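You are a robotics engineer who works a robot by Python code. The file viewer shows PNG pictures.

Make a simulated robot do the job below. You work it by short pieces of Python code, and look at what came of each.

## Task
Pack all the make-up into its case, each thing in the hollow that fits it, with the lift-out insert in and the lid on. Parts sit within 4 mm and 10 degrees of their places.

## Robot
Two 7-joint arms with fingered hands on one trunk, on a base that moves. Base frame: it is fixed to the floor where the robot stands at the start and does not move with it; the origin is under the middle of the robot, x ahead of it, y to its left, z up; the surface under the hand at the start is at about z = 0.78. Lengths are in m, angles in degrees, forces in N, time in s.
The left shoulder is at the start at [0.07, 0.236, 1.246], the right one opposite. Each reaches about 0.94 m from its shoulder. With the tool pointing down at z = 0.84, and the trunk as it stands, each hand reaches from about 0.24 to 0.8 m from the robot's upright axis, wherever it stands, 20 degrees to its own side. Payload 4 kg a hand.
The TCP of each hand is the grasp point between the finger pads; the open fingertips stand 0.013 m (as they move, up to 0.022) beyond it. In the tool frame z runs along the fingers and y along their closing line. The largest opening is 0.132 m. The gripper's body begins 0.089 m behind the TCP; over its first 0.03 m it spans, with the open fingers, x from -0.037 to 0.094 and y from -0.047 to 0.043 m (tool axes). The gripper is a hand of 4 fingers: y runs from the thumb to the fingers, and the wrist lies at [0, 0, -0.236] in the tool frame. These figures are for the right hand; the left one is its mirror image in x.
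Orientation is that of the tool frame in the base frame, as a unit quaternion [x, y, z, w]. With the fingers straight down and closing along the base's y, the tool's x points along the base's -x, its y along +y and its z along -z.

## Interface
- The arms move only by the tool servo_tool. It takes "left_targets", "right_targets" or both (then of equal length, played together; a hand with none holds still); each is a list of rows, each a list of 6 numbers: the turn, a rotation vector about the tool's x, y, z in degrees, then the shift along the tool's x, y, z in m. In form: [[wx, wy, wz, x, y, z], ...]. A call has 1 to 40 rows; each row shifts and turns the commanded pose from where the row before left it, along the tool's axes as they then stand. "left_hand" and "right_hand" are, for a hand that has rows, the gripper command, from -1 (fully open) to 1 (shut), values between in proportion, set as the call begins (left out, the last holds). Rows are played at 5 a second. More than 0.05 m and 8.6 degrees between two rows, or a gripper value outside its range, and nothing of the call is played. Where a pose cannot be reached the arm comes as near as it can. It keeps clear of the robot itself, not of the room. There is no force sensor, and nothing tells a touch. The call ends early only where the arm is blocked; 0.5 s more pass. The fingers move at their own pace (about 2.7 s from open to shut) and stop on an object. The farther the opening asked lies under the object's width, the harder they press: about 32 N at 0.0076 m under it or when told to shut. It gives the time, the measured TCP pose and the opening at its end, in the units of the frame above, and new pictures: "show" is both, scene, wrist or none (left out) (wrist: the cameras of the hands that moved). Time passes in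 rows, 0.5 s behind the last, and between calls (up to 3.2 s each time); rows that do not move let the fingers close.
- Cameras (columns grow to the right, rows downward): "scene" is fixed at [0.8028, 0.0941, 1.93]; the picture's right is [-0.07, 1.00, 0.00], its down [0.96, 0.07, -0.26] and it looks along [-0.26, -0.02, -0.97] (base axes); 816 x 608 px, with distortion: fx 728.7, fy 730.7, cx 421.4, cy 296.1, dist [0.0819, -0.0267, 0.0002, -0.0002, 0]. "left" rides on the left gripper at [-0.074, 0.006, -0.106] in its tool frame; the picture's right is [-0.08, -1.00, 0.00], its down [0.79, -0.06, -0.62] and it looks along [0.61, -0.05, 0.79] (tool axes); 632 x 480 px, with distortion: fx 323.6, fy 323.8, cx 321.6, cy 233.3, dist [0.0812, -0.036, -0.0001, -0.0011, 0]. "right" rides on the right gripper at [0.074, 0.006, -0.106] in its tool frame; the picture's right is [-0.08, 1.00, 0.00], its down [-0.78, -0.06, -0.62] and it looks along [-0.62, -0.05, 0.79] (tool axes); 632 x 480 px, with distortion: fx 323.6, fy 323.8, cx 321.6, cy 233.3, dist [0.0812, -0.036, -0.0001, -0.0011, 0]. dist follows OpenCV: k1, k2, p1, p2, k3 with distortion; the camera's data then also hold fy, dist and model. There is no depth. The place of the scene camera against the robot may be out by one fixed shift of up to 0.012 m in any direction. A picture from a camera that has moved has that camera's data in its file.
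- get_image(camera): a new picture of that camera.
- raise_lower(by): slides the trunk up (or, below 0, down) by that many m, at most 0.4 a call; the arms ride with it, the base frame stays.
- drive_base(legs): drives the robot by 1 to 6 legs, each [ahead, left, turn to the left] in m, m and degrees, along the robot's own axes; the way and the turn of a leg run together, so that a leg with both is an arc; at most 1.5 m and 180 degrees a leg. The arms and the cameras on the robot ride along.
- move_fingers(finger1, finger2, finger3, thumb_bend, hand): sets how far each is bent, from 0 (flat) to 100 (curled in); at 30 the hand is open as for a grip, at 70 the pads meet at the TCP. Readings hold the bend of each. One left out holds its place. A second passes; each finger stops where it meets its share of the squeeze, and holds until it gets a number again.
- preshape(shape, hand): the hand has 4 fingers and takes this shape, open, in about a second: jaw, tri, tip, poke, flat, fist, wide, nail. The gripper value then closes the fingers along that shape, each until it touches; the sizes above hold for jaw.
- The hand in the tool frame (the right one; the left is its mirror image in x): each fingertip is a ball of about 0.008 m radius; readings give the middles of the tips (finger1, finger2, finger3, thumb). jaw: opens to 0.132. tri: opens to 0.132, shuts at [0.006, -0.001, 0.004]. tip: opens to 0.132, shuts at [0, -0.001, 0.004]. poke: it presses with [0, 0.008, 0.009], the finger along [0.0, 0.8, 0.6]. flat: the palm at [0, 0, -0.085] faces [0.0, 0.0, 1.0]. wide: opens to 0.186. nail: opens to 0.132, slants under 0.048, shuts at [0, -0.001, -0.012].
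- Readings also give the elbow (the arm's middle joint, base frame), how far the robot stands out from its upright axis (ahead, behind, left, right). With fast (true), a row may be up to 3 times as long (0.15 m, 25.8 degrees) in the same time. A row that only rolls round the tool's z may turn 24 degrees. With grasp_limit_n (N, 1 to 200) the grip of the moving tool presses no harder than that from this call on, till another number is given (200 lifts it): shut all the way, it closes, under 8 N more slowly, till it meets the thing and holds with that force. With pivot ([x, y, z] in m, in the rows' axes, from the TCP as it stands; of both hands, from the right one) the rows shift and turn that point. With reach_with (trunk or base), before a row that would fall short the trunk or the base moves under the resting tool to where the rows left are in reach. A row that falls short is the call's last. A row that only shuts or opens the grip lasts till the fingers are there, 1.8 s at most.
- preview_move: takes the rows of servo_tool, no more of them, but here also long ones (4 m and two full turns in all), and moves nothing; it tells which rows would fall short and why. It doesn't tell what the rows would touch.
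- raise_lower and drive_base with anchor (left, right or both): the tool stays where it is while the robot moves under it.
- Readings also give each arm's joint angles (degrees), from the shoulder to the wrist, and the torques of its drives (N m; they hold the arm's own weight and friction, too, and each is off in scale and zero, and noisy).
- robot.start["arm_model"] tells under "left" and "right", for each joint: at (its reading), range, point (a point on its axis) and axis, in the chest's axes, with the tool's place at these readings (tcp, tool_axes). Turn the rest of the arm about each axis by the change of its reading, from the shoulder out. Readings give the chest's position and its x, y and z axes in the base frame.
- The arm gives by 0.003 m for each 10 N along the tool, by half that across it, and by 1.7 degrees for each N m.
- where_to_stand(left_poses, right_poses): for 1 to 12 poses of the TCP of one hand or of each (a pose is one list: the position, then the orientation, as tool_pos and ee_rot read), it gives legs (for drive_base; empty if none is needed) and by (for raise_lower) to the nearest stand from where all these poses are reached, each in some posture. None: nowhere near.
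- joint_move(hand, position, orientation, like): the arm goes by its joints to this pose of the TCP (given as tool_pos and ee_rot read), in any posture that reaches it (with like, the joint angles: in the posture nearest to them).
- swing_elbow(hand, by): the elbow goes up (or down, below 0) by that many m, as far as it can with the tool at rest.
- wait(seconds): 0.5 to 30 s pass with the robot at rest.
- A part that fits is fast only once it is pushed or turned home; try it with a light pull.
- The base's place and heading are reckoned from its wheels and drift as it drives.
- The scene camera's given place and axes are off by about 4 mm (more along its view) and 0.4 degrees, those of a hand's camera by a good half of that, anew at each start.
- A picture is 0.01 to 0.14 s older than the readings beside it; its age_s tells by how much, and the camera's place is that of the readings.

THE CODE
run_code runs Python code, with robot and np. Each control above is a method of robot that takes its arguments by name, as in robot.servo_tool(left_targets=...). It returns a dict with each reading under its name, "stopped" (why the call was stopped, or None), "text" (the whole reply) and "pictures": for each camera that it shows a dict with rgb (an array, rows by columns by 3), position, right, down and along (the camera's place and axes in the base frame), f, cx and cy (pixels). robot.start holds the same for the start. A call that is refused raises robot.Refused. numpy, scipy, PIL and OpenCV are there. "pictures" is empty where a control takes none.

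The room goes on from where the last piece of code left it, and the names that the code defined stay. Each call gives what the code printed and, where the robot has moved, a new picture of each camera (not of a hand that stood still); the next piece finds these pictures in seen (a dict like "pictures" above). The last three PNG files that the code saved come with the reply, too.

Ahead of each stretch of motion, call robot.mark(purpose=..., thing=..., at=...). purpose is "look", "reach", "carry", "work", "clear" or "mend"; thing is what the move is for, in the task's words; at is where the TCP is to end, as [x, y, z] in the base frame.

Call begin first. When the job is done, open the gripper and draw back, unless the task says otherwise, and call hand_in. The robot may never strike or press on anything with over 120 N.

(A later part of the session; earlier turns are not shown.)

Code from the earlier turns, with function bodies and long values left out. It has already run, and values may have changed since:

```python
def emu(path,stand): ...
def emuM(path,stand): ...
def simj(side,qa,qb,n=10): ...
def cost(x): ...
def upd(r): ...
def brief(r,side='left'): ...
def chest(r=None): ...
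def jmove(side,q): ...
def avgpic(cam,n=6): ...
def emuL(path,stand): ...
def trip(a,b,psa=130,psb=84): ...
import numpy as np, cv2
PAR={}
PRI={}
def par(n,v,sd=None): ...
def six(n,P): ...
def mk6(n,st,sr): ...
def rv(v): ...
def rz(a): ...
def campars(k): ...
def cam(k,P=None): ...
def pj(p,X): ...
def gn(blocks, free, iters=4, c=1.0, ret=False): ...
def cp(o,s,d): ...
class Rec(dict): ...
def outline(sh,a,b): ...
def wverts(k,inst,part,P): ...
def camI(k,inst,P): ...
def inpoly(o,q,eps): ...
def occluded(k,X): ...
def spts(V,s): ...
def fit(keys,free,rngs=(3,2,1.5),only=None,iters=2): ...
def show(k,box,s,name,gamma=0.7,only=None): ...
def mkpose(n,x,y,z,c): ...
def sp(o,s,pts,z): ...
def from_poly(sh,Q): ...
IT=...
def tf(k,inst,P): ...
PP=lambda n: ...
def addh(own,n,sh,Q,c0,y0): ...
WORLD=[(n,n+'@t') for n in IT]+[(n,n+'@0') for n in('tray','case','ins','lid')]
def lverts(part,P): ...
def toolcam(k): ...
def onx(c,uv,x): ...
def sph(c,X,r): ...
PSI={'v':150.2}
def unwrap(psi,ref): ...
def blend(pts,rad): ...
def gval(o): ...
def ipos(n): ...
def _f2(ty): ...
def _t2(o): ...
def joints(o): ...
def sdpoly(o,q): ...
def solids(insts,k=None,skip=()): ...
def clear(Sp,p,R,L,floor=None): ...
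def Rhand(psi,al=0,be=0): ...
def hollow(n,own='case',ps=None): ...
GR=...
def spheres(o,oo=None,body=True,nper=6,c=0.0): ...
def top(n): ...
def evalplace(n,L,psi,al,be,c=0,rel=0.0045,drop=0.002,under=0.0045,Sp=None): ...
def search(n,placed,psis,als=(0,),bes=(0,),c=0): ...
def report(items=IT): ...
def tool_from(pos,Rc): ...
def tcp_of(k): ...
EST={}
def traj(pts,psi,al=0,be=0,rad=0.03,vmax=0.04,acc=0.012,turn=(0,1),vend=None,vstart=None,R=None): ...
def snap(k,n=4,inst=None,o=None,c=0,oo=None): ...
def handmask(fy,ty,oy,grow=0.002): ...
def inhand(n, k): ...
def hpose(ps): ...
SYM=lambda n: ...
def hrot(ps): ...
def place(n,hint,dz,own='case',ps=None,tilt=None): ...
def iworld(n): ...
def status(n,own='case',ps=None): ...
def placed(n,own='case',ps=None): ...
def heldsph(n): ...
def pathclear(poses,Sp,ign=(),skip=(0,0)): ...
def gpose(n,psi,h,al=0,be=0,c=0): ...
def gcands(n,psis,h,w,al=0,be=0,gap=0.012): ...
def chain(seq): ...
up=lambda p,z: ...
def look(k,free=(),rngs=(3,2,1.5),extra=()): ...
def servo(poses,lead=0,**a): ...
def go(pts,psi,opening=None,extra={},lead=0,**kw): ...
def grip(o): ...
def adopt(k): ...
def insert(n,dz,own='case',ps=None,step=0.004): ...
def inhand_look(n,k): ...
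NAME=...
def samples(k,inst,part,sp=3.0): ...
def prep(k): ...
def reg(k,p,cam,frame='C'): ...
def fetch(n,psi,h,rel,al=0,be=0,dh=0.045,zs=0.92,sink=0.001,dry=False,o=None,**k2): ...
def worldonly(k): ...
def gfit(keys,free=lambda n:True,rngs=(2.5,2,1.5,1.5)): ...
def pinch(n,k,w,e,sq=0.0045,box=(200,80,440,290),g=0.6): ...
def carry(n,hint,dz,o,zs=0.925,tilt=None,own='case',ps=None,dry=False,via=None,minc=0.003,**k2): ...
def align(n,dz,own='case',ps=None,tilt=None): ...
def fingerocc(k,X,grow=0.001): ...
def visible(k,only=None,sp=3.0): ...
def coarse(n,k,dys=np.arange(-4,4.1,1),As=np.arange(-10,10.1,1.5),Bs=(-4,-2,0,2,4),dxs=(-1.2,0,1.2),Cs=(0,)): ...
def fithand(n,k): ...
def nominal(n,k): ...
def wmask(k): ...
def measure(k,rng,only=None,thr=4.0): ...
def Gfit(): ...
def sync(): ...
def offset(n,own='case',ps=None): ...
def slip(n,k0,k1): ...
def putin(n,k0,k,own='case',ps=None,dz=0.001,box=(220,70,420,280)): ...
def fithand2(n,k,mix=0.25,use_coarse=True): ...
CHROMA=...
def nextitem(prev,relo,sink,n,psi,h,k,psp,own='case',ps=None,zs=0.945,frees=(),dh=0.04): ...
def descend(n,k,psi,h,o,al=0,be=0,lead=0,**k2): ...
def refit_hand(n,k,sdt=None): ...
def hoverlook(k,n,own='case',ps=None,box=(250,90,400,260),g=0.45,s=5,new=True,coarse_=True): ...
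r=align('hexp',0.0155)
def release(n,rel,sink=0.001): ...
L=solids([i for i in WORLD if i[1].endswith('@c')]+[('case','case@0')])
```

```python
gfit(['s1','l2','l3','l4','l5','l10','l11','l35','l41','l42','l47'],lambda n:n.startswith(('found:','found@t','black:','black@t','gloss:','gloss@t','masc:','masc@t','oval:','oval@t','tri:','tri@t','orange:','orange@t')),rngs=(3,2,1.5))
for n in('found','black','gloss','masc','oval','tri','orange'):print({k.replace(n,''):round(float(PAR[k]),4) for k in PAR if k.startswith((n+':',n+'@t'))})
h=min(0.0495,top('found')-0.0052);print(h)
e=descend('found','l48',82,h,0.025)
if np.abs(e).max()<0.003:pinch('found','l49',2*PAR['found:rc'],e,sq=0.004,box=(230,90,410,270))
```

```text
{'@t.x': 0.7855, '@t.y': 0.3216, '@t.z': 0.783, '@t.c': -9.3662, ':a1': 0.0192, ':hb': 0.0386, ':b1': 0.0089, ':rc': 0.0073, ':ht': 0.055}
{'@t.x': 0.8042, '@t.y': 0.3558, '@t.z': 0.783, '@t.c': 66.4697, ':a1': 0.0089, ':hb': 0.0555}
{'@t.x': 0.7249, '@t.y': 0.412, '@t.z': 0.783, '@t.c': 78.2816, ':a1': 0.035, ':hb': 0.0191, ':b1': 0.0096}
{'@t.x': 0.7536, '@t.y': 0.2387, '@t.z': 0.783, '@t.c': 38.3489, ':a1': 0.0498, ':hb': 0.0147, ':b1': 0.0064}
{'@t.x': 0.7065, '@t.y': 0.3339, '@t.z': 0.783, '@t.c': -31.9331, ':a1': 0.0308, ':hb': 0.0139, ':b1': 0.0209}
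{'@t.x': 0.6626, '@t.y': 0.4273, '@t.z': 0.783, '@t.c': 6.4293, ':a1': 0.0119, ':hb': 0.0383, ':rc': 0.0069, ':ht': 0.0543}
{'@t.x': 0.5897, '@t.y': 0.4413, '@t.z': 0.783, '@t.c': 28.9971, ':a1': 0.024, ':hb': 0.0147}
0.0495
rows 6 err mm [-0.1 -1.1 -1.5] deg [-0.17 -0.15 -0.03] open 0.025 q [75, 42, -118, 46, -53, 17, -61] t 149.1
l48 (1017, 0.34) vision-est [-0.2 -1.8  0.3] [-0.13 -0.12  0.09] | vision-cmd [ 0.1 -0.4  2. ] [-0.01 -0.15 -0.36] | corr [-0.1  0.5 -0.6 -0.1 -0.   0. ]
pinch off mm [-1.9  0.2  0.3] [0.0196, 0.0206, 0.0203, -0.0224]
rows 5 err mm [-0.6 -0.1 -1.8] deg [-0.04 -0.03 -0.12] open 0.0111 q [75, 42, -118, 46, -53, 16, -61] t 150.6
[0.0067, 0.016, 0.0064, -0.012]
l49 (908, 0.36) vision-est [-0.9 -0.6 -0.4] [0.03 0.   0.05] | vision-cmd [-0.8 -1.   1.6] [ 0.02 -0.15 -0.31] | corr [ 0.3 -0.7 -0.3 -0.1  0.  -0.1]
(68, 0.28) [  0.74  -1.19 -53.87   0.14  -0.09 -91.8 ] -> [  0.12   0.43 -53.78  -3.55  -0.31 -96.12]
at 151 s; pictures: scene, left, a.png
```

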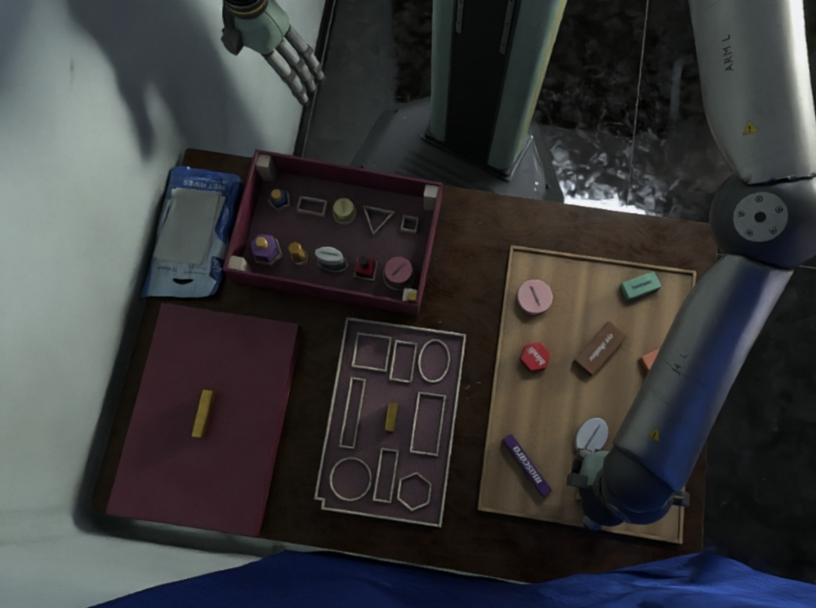

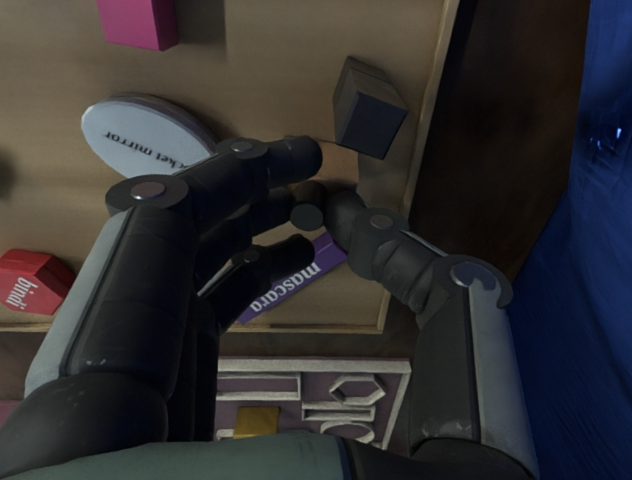

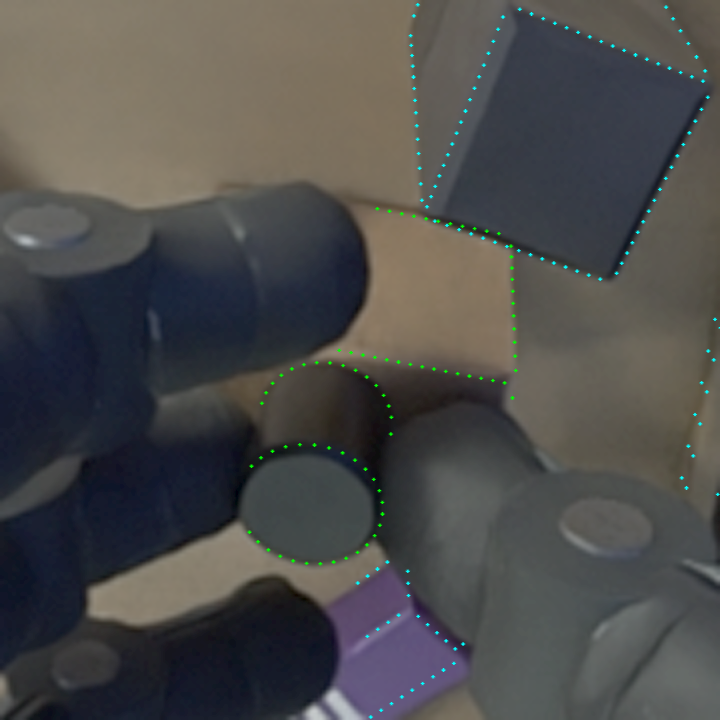

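```python
c_=PAR['found@h.c'];nominal('found','l49');PAR['found@h.c']=c_+1;sync()
r=carry('found',-8,0.019,0.0146,zs=0.945,rad=[(0.045,0.08),(0.06,0.04)],turn=(0.10,-0.05));print(r['left_fingertips'])
hoverlook('l50','found')
```

```text
psi -2.1 hand 12 12 22 48 50 50 50 50 50 50 50 50 50 50 50 50 50 50 50 50 42 27 23 21 20 black/body:0 | item 17 17 17 19 47 50 50 50 50 50 50 50 32 26 26 43 48 48 50 50 34 22 15 10 6 case/Hfound:9
rows 25 err mm [-0.5 -0.6 -0.9] deg [ 0.02  0.03 -0.04] open 0.0103 q [78, -7, -118, 86, -62, -10, -64] t 156.7
[[-0.0228, 0.013, 0.0046], [-0.0004, 0.0144, 0.0068], [0.0228, 0.0132, 0.0048], [0.0005, -0.0155, 0.0039]]
l50 (860, 0.37) vision-est [-0.2  0.3 -0.4] [-0.11  0.13  0.03] | vision-cmd [-2.6  2.1 -0.3] [-0.27 -0.02 -0.21] | corr [-0.4  0.3  0.   0.   0.   0. ]
(81, 0.24) [  0.74  -1.19 -53.87   0.14  -0.09 -95.12] -> [  2.11   0.16 -53.84  -0.6   -0.55 -92.4 ]
(89, 0.24) [  2.1    0.45 -53.84  -0.19  -0.47 -92.73]
found bottom - hollow mm [ 1.13  1.78 18.59] yaw err 2.42 tilt [-0.2  0.4]
at 157 s; pictures: scene, left, a.png
```

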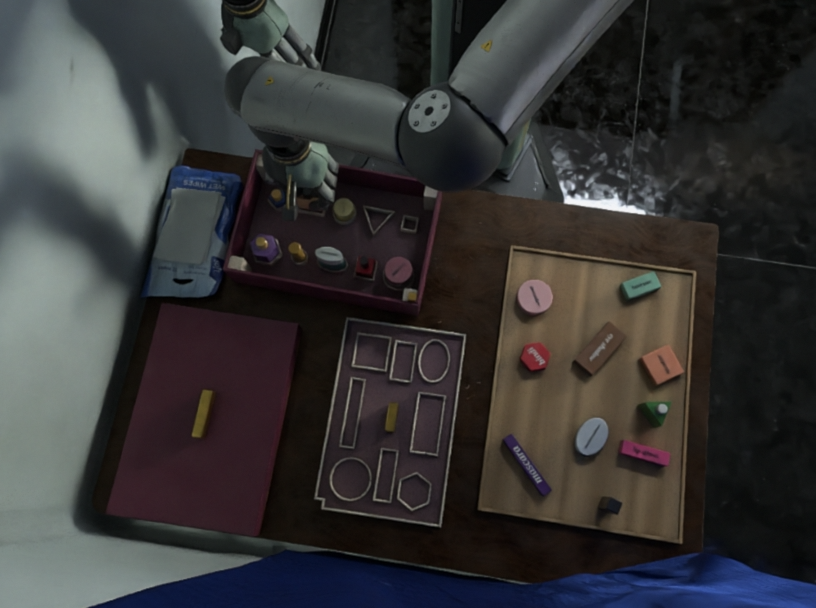

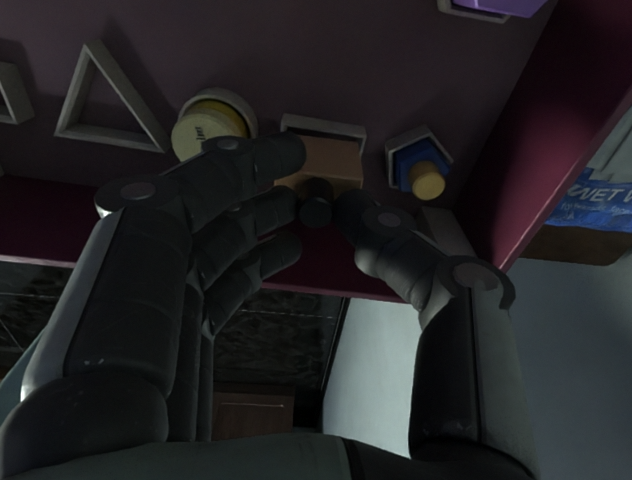

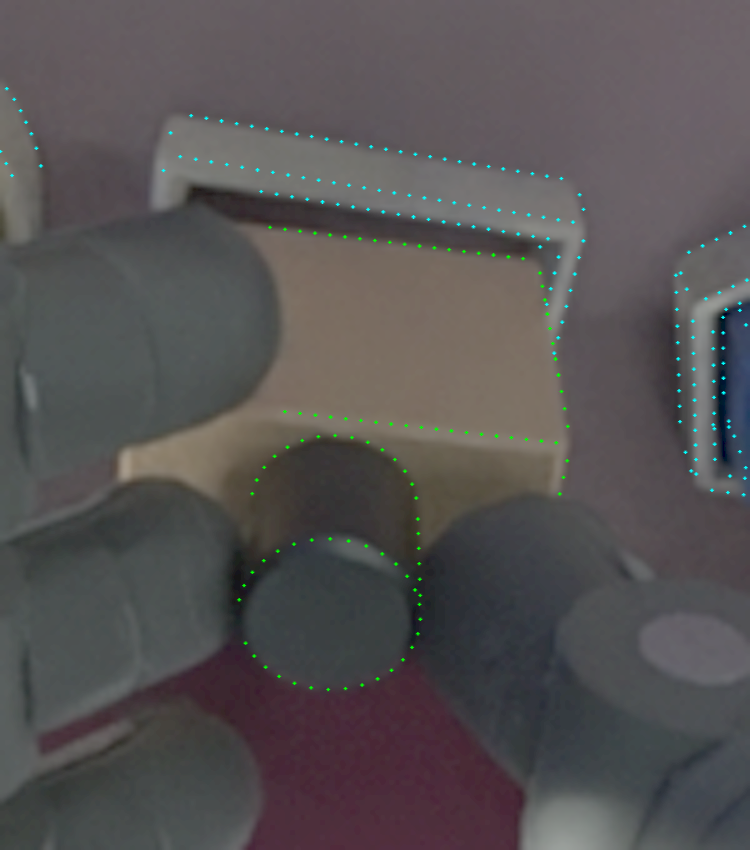

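```python
import inspect
align('found',0.0155)
hoverlook('l51','found',coarse_=False)
```

```text
rows 3 err mm [ 0.5  0.6 -0.6] deg [ 0.01 -0.23  0.06] open 0.0103 q [78, -8, -119, 84, -62, -9, -66] t 157.7
l51 (805, 0.4) vision-est [ 0.4 -0.2  1.2] [-0.08 -0.13  0.14] | vision-cmd [-2.2  1.8  1. ] [-0.36 -0.16 -0.08] | corr [-1.1  0.6  0.9  0.   0.   0. ]
(89, 0.22) [  1.44   0.45 -53.83  -0.22   0.36 -92.88]
found bottom - hollow mm [-0.11 -0.23 16.75] yaw err -0.01 tilt [0.7 0.1]
at 158 s; pictures: scene, a.png
```

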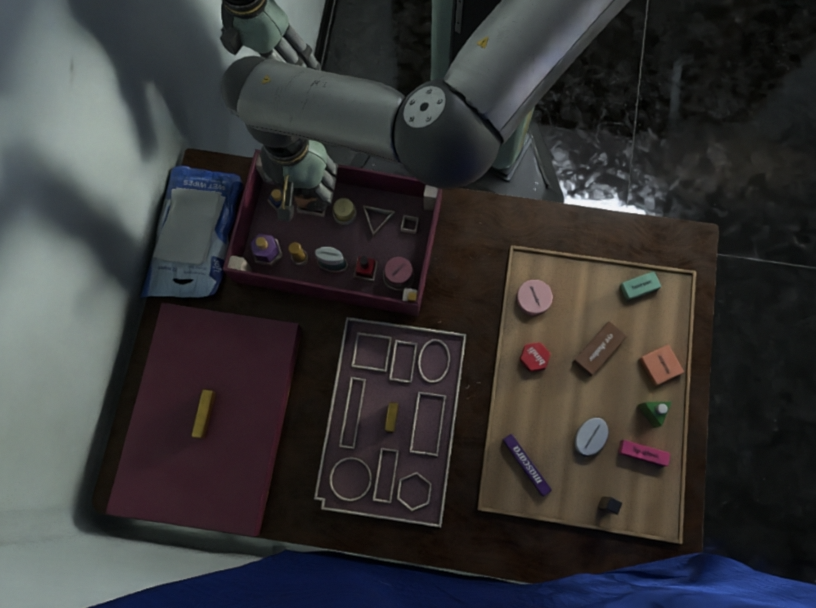

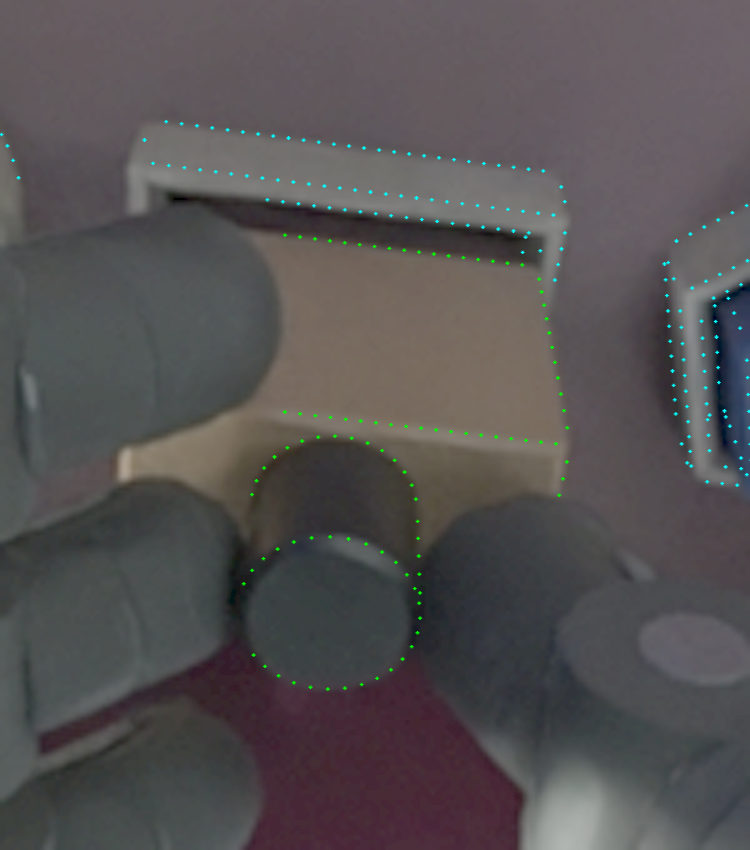

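```python
putin('found','l51','l52')
```

```text
rows 6 err mm [-0.7  0.9  0.2] deg [ 0.21 -0.1  -0.2 ] open 0.0103 q [76, -9, -120, 82, -61, -9, -68] t 159.2
l52 (806, 0.46) vision-est [0.1 1.2 0.1] [ 0.28  0.04 -0.04] | vision-cmd [-2.1  2.9  1.1] [-0.08 -0.12 -0.11] | corr [ 0.4  0.2  1.5 -0.   0.   0. ]
found bottom - hollow mm [0.04 1.44 1.09] yaw err -0.04 tilt [ 0.7 -0.2]
slip px [0.  0.7] ncc 0.79
at 159 s; pictures: scene, left, b.png
```

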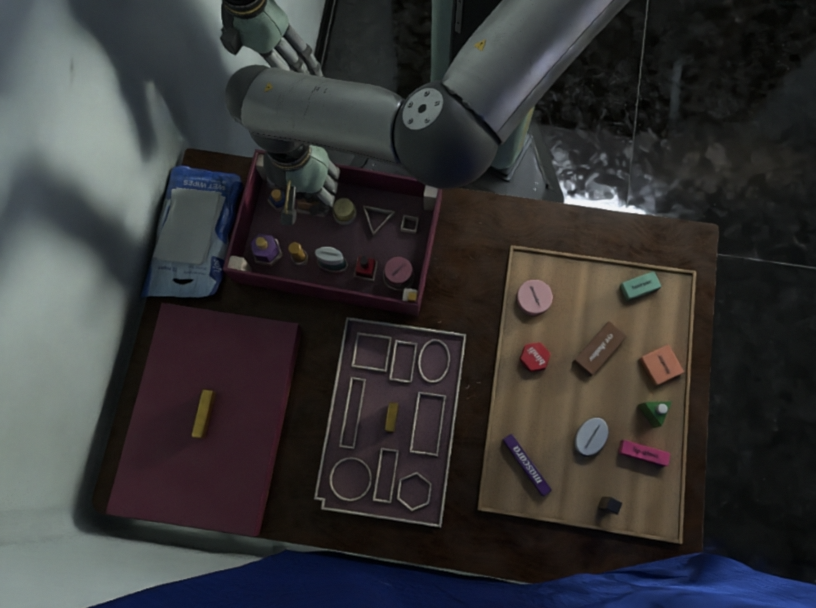

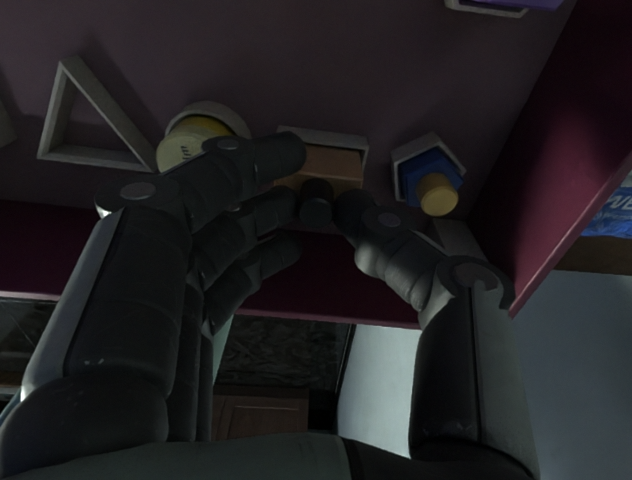

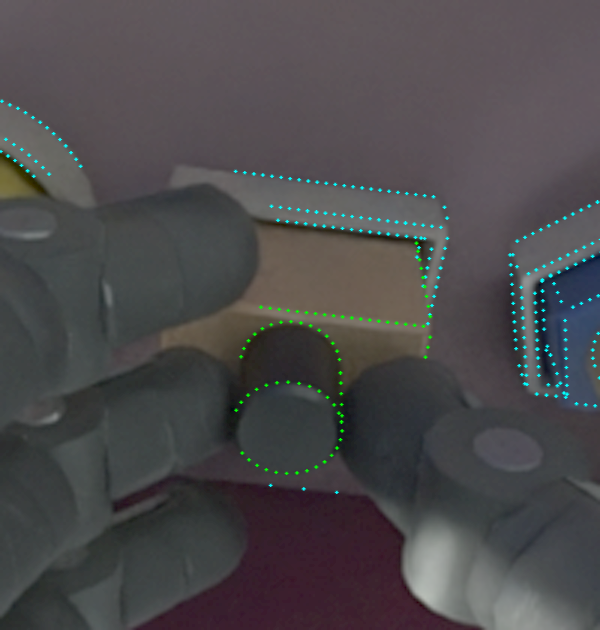

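```python
print(IT['tri'],SYM('tri'),NAME['tri'],CHROMA.get('tri'))
nextitem('found',0.022,0.001,'tri',96.7,0.0487,'l53',83)
```

```text
('n3', [(708, 688), (808, 685), (765, 783)], 0.036, 0.055, 0.0075) 120 green triangular bottle 0.25
rows 4 err mm [-1.2 -0.7 -1.6] deg [-0.07 -0.14 -0.17] open 0.0202 q [76, -9, -120, 82, -61, -9, -68] t 161.0
[0.0189, 0.0196, 0.0191, -0.0203]
('1 3 18 42 50 50 50 50 49 48 50 50 50 50 50 50 50 50 47 39 32 28', (np.float64(0.0008746860110936013), 'found/cap:1'))
rows 22 err mm [ 1.2 -2.2 -0.1] deg [ 0.08  0.09 -0.21] open 0.0207 q [84, 73, -121, 86, -53, 1, -45] t 166.7
l53 (1207, 0.32) vision-est [ 1.2 -1.2  0.3] [-0.04 -0.02 -0.19] | vision-cmd [ 1.1 -0.6 -0.3] [-0.21 -0.17 -0.43] | corr [ 0.5 -0.2  0.8 -0.  -0.1  0.1]
[0.6624 0.4274 0.7885] 6.2 was [0.6626 0.4273 6.4293]
at 167 s; pictures: scene, left, a.png
```

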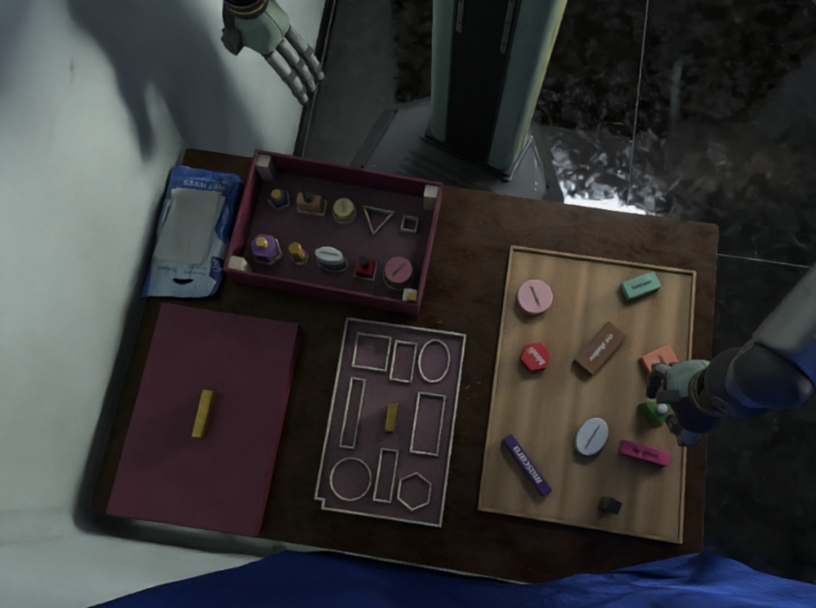

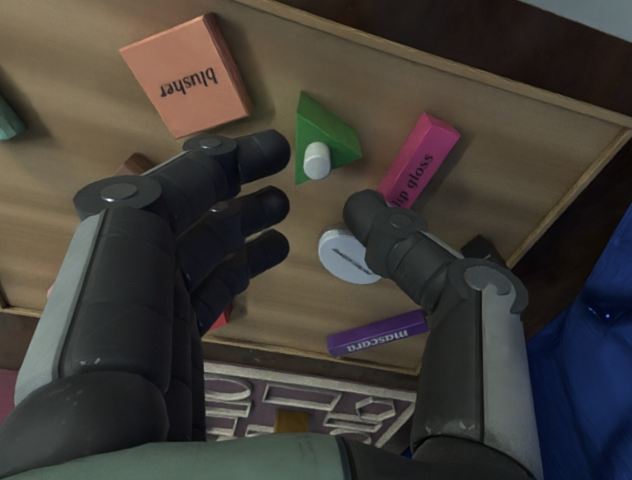

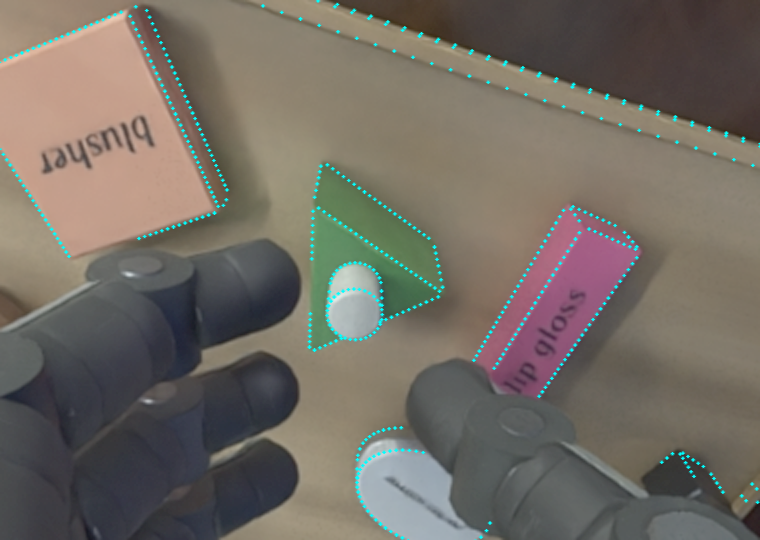

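```python
e=descend('tri','l54',96.7,0.0487,0.025)
pinch('tri','l55',0.0138,e,sq=0.004)
```

```text
rows 6 err mm [-1.1  0.2  0.5] deg [-0.02  0.32  0.19] open 0.0257 q [78, 69, -122, 81, -47, 2, -45] t 168.2
l54 (720, 0.45) vision-est [-0.2  1.2  1.1] [-0.13  0.24  0.28] | vision-cmd [1.  0.5 0.8] [-0.34  0.07 -0.14] | corr [-0.6  0.1 -0.6  0.   0.  -0. ]
pinch off mm [ 0.  -0.6  1.1] [0.0214, 0.0201, 0.0206, -0.0216]
rows 5 err mm [-0.5 -1.1 -0.2] deg [ 0.03 -0.   -0.09] open 0.0104 q [78, 69, -122, 81, -47, 2, -45] t 170.3
[0.0095, 0.0154, 0.0104, -0.0142]
l55 (770, 0.31) vision-est [ 0.3 -1.4 -0.5] [ 0.04 -0.05  0.04] | vision-cmd [ 1.3 -0.9  0.3] [-0.29  0.02 -0.11] | corr [-1.   0.8  0.9 -0.  -0.   0. ]
(85, 0.21) [  1.45  -1.08 -53.89  -0.19  -0.06 -90.83] -> [  0.04  -0.67 -53.85  -2.68  -0.05 -91.5 ]
at 170 s; pictures: scene, left, a.png
```

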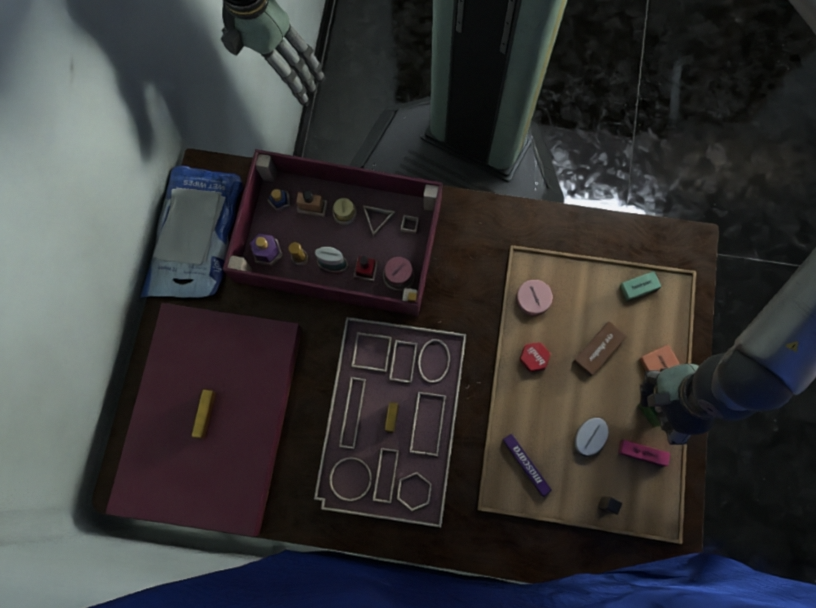

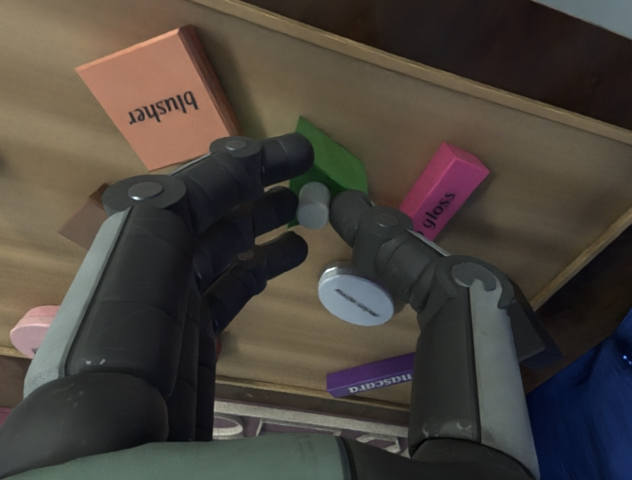

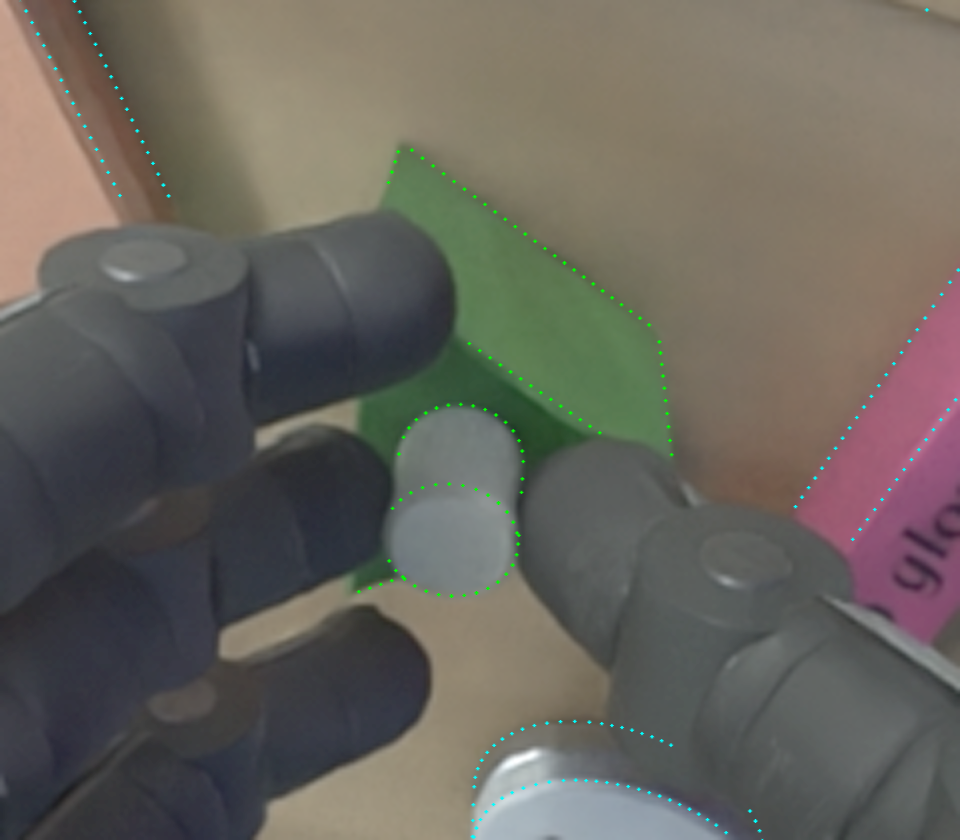

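```python
nominal('tri','l55');sync()
carry('tri',83,0.019,0.0138,zs=0.945,rad=[(0.045,0.08),(0.06,0.04)])
hoverlook('l56','tri')
```

```text
psi 83.6 hand 36 43 50 50 50 50 50 50 50 50 50 50 50 50 50 50 50 50 35 25 21 18 case/wall:0 | item 27 27 31 50 50 50 50 50 50 50 50 50 50 39 38 38 50 41 23 15 10 7 case/Htri:9
rows 22 err mm [ 1.3 -1.1 -1.8] deg [ 0.13 -0.12 -0.24] open 0.0073 q [76, 10, -117, 104, -64, -20, 21] t 175.6
l56 (1233, 0.46) vision-est [ 0.8 -0.8 -1.2] [-0.12 -0.11 -0.15] | vision-cmd [-1.   1.  -1.2] [-0.29 -0.27 -0.4 ] | corr [ 0.6 -0.7  0.8  0.  -0.1  0.1]
(80, 0.21) [  1.45  -1.08 -53.89  -0.19  -0.06 -90.83] -> [  0.88   0.83 -53.85  -1.02  -0.33 -92.38]
(78, 0.2) [  0.18   0.55 -53.94  -1.52   0.12 -92.36]
tri bottom - hollow mm [-0.88 -1.98 17.75] yaw err -1.68 tilt [-1.4  0.4]
at 176 s; pictures: scene, left, a.png
```

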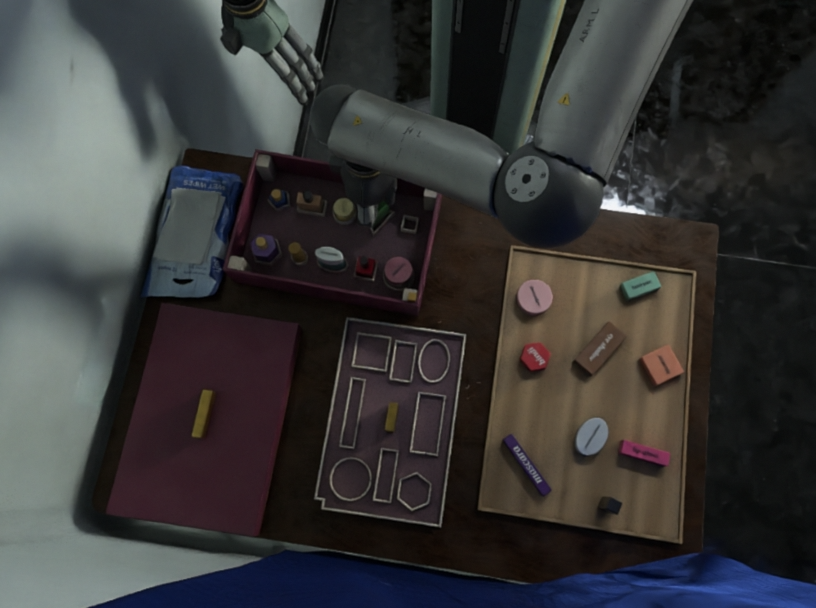

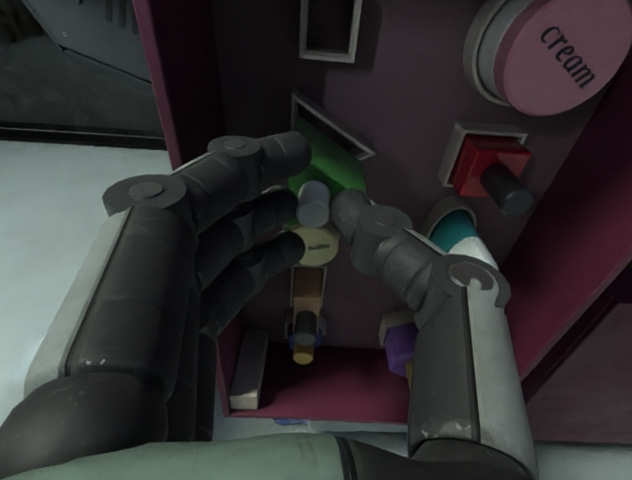

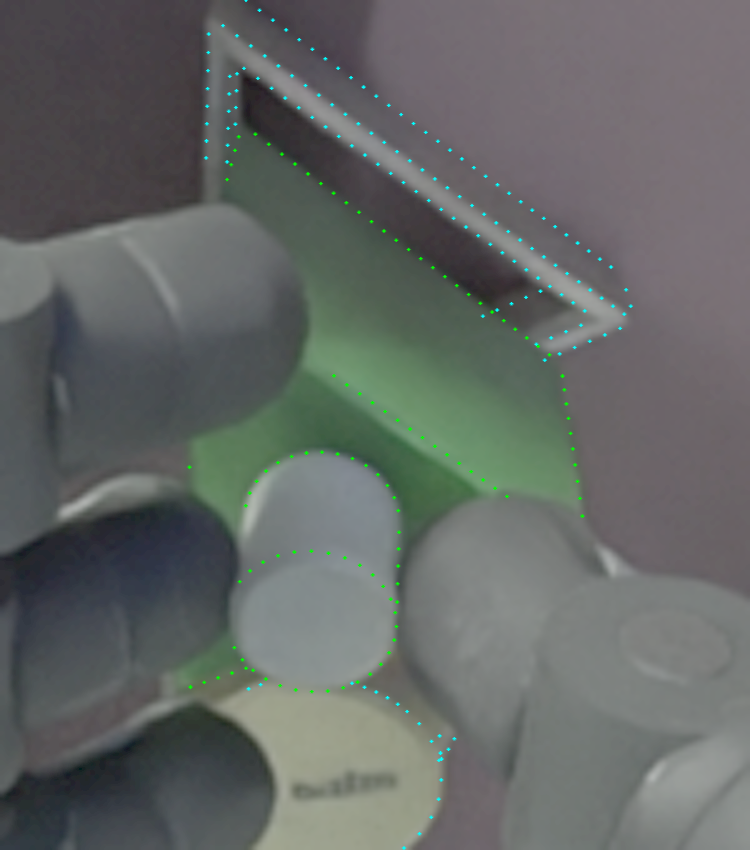

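```python
align('tri',0.0155)
hoverlook('l57','tri',coarse_=False)
o=offset('tri')
if np.hypot(*o[:2])<0.0013: putin('tri','l57','l58')
```

```text
rows 3 err mm [-1.7  0.4 -0.4] deg [0.39 0.01 0.09] open 0.0073 q [76, 10, -117, 103, -64, -19, 22] t 176.5
l57 (1273, 0.48) vision-est [-0.1  0.9  0.2] [ 0.2  -0.01  0.12] | vision-cmd [-1.2  1.9 -1. ] [-0.08 -0.28 -0.29] | corr [-0.2 -1.1 -0.7  0.1 -0.1  0. ]
(77, 0.19) [ -0.11   0.43 -54.    -1.76   0.27 -92.34]
tri bottom - hollow mm [-0.03  0.84 15.66] yaw err 0.15 tilt [-0.2 -0. ]
rows 6 err mm [-0.8 -1.3  0.5] deg [ 0.1  -0.05 -0.04] open 0.0073 q [74, 10, -118, 101, -62, -20, 20] t 178.0
l58 (1197, 0.47) vision-est [-0.1  0.5  0.8] [ 0.09 -0.09  0.07] | vision-cmd [-1.2  2.4 -0.2] [ 0.   -0.38 -0.22] | corr [ 0.3 -0.4  0.7  0.  -0.   0. ]
tri bottom - hollow mm [0.01 0.54 1.79] yaw err 0.07 tilt [-0.3 -0.1]
slip px [0. 0.] ncc 0.86
at 178 s; pictures: scene, left, a.png, b.png
```

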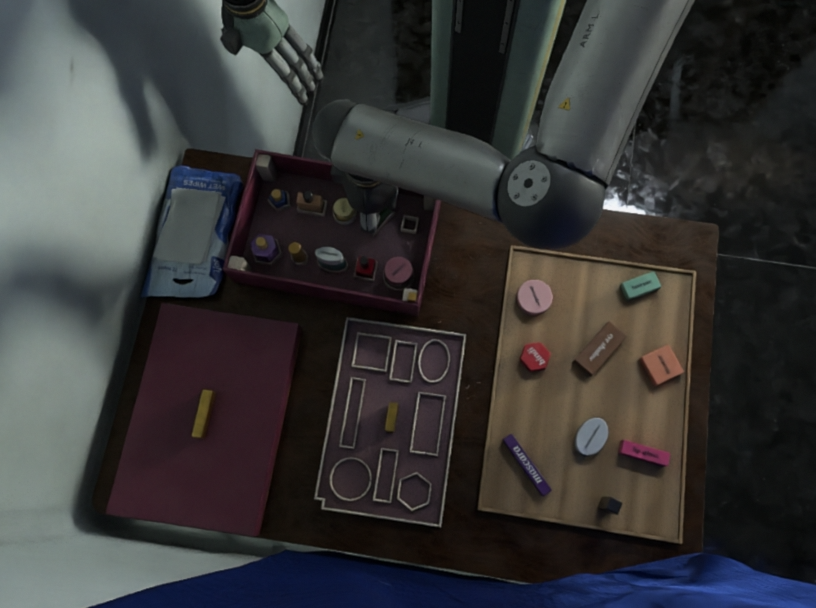

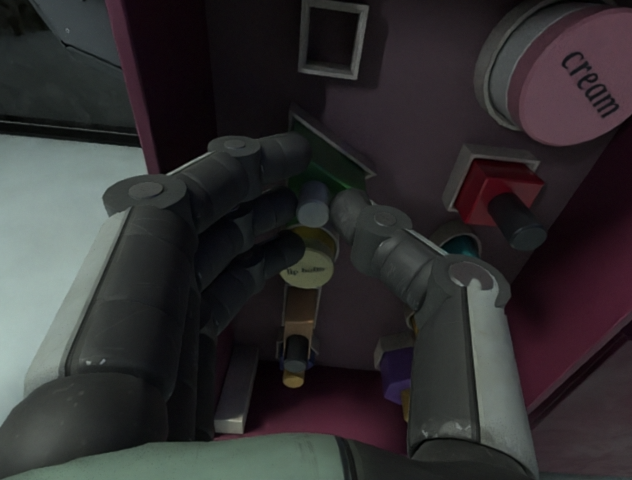

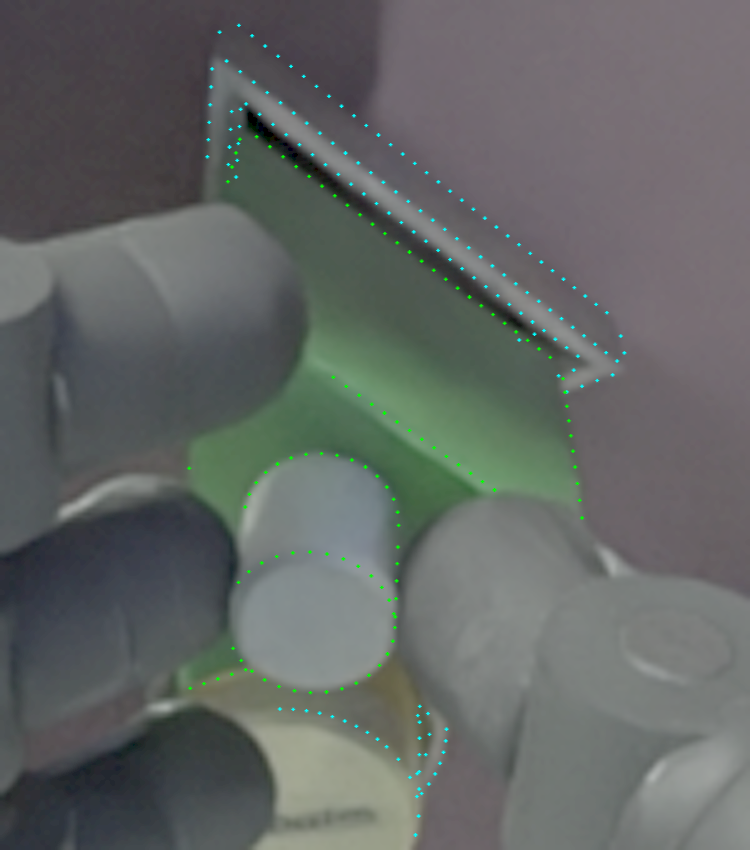

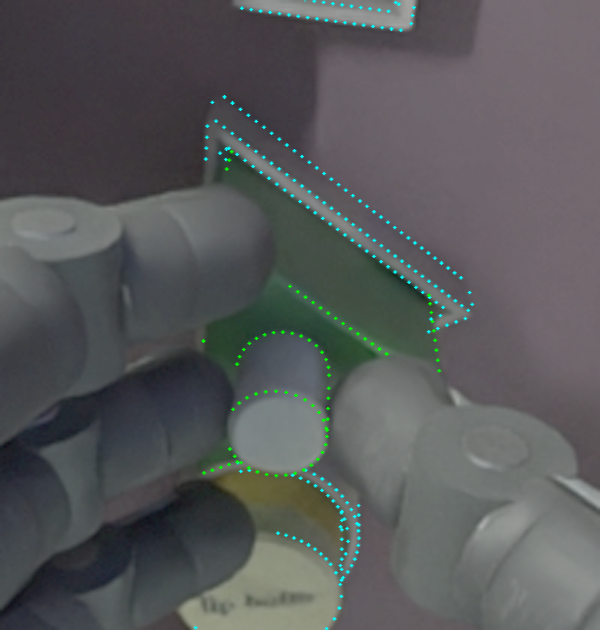

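```python
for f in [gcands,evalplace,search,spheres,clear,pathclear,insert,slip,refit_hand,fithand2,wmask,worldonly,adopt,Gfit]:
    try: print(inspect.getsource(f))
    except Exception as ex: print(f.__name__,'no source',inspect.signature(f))
print(IT['black'],hollow('black'),ipos('black'),PAR['black@t.c'])
```

```text
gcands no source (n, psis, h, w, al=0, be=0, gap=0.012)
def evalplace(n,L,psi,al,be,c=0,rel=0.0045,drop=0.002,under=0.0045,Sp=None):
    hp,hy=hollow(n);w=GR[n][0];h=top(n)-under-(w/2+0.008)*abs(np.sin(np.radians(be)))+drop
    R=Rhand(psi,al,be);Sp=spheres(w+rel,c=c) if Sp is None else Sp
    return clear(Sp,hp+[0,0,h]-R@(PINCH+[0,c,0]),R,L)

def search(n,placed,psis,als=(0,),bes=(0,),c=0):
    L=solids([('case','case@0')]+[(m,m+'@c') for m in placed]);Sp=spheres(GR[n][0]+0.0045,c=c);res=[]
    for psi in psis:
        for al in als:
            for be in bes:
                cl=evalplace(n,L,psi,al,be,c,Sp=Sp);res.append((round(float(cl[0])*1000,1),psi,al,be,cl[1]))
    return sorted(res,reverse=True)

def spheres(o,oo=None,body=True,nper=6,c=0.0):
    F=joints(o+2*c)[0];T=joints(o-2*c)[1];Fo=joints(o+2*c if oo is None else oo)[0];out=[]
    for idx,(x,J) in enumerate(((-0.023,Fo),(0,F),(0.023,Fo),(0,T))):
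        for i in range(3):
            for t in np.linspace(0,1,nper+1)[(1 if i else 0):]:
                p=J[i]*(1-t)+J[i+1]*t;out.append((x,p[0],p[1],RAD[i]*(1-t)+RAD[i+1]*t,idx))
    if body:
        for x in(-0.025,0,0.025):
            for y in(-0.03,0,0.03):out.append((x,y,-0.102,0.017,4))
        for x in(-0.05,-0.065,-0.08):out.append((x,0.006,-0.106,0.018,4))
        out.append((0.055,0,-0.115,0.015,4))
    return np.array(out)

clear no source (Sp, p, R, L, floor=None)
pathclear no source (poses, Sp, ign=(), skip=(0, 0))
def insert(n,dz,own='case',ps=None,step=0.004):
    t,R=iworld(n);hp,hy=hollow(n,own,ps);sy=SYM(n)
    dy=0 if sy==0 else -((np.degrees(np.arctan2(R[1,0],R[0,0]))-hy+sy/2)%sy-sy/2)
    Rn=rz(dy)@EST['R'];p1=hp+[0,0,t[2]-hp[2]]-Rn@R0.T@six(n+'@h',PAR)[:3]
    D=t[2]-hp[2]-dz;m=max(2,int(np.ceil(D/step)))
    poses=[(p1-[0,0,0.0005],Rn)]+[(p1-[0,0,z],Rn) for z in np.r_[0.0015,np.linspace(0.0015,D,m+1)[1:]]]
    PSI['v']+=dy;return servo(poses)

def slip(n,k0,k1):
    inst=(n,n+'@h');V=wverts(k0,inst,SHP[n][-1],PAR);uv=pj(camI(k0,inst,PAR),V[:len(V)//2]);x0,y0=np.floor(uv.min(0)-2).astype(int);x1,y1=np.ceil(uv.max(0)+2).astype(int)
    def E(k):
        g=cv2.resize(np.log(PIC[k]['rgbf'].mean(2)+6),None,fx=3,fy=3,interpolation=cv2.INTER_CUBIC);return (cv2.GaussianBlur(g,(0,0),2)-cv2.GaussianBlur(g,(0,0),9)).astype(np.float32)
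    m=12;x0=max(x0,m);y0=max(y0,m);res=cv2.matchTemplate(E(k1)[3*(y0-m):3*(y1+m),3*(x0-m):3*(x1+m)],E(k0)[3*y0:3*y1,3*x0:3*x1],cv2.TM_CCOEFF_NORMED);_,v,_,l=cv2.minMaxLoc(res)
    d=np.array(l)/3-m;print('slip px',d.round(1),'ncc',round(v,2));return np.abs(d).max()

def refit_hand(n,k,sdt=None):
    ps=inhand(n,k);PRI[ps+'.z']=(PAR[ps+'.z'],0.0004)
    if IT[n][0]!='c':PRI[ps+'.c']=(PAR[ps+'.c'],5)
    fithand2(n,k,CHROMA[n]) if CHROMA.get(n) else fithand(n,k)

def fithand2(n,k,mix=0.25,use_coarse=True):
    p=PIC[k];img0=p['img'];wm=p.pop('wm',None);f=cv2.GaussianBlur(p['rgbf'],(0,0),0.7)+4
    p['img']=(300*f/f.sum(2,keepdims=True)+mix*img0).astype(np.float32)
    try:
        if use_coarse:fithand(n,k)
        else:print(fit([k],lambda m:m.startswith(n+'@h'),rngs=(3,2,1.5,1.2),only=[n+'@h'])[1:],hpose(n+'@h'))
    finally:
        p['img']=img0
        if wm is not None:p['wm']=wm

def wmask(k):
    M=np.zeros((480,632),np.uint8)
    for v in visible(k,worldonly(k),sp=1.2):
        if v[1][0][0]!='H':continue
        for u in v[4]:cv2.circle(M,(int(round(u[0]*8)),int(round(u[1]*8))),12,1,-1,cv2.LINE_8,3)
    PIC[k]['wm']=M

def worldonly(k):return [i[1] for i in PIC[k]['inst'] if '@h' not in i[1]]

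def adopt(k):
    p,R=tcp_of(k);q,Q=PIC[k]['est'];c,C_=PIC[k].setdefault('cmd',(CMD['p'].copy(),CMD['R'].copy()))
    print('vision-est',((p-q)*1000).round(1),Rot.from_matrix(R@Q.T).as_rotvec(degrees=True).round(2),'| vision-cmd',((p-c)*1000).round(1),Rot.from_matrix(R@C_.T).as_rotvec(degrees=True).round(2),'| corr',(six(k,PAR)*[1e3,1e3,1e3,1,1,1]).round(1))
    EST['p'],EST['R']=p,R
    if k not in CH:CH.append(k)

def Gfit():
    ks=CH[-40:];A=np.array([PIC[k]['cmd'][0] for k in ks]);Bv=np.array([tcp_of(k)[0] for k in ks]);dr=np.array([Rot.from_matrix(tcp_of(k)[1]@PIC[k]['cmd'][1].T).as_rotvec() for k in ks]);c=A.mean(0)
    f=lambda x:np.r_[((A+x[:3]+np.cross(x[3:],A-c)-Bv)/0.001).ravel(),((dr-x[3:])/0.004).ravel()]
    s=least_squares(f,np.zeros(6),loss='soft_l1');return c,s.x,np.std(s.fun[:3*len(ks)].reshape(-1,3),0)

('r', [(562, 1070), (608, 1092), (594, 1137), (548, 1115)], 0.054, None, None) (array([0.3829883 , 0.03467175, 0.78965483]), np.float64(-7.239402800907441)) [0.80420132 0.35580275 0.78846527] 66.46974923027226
at 178 s; pictures: none, as the robot has not moved
```

```python
done=['cream','blue','balm','lip','teal','polish','hexp','found']
print(GR['black'],top('black'))
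placed('tri')
done.append('tri')
res=search('black',done,[-97.2,-7.2,82.8,172.8],als=(0,-10,10,-20,20),bes=(0,-10,10))
for r in res[:14]:print(r)
for ps_ in (-97.2,-7.2,82.8,172.8):print([r for r in res if r[1]==ps_ and r[2]==0 and r[3]==0], [r for r in res if r[1]==ps_][0])
h=0.048
for psi,psp in ((66.5,-97.2),(-23.5,-97.2)):
    pg,_=gpose('black',psi,h);pp=hollow('black')[0]+[0,0,h+0.0045]
    print(psi,psp,chain([(up(EST['p'],0.92),PSI['v'],0,0),(up(pg,0.905),psi,0,0),(pg,psi,0,0),(up(pg,0.945),psi,0,0),(up((pg+pp)/2,0.945),(psi+psp)/2,0,0),(up(pp,0.945),psp,0,0),(pp,psp,0,0)]))
```

```text
(0.018, 0.047) 0.05546438507352312
(8.0, -97.2, 20, 10, 'case/wall:2')
(8.0, -97.2, 20, 0, 'case/wall:2')
(7.1, -97.2, 10, 10, 'case/wall:2')
(7.1, -97.2, 10, 0, 'case/wall:2')
(5.5, -97.2, 0, 0, 'case/wall:2')
(4.8, -97.2, 0, 10, 'case/wall:2')
(3.0, 82.8, -20, -10, 'case/post:0')
(2.6, -97.2, -10, 0, 'case/wall:2')
(1.2, 172.8, 20, 10, 'tri/cap:1')
(1.1, 172.8, -20, 10, 'tri/cap:1')
(1.1, -97.2, 0, -10, 'case/wall:3')
(0.9, 172.8, 10, 10, 'tri/cap:1')
(0.8, 172.8, -10, 10, 'tri/cap:1')
(0.8, -97.2, 10, -10, 'case/wall:3')
[(5.5, -97.2, 0, 0, 'case/wall:2')] (8.0, -97.2, 20, 10, 'case/wall:2')
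[(-5.3, -7.2, 0, 0, 'case/wall:0')] (-1.2, -7.2, 0, -10, 'case/wall:0')
[(-5.9, 82.8, 0, 0, 'case/post:0')] (3.0, 82.8, -20, -10, 'case/post:0')
[(0.4, 172.8, 0, 0, 'case/wall:3')] (1.2, 172.8, 20, 10, 'tri/cap:1')
66.5 -97.2 every row is in reach
-23.5 -97.2 every row is in reach
at 178 s; pictures: scene
```

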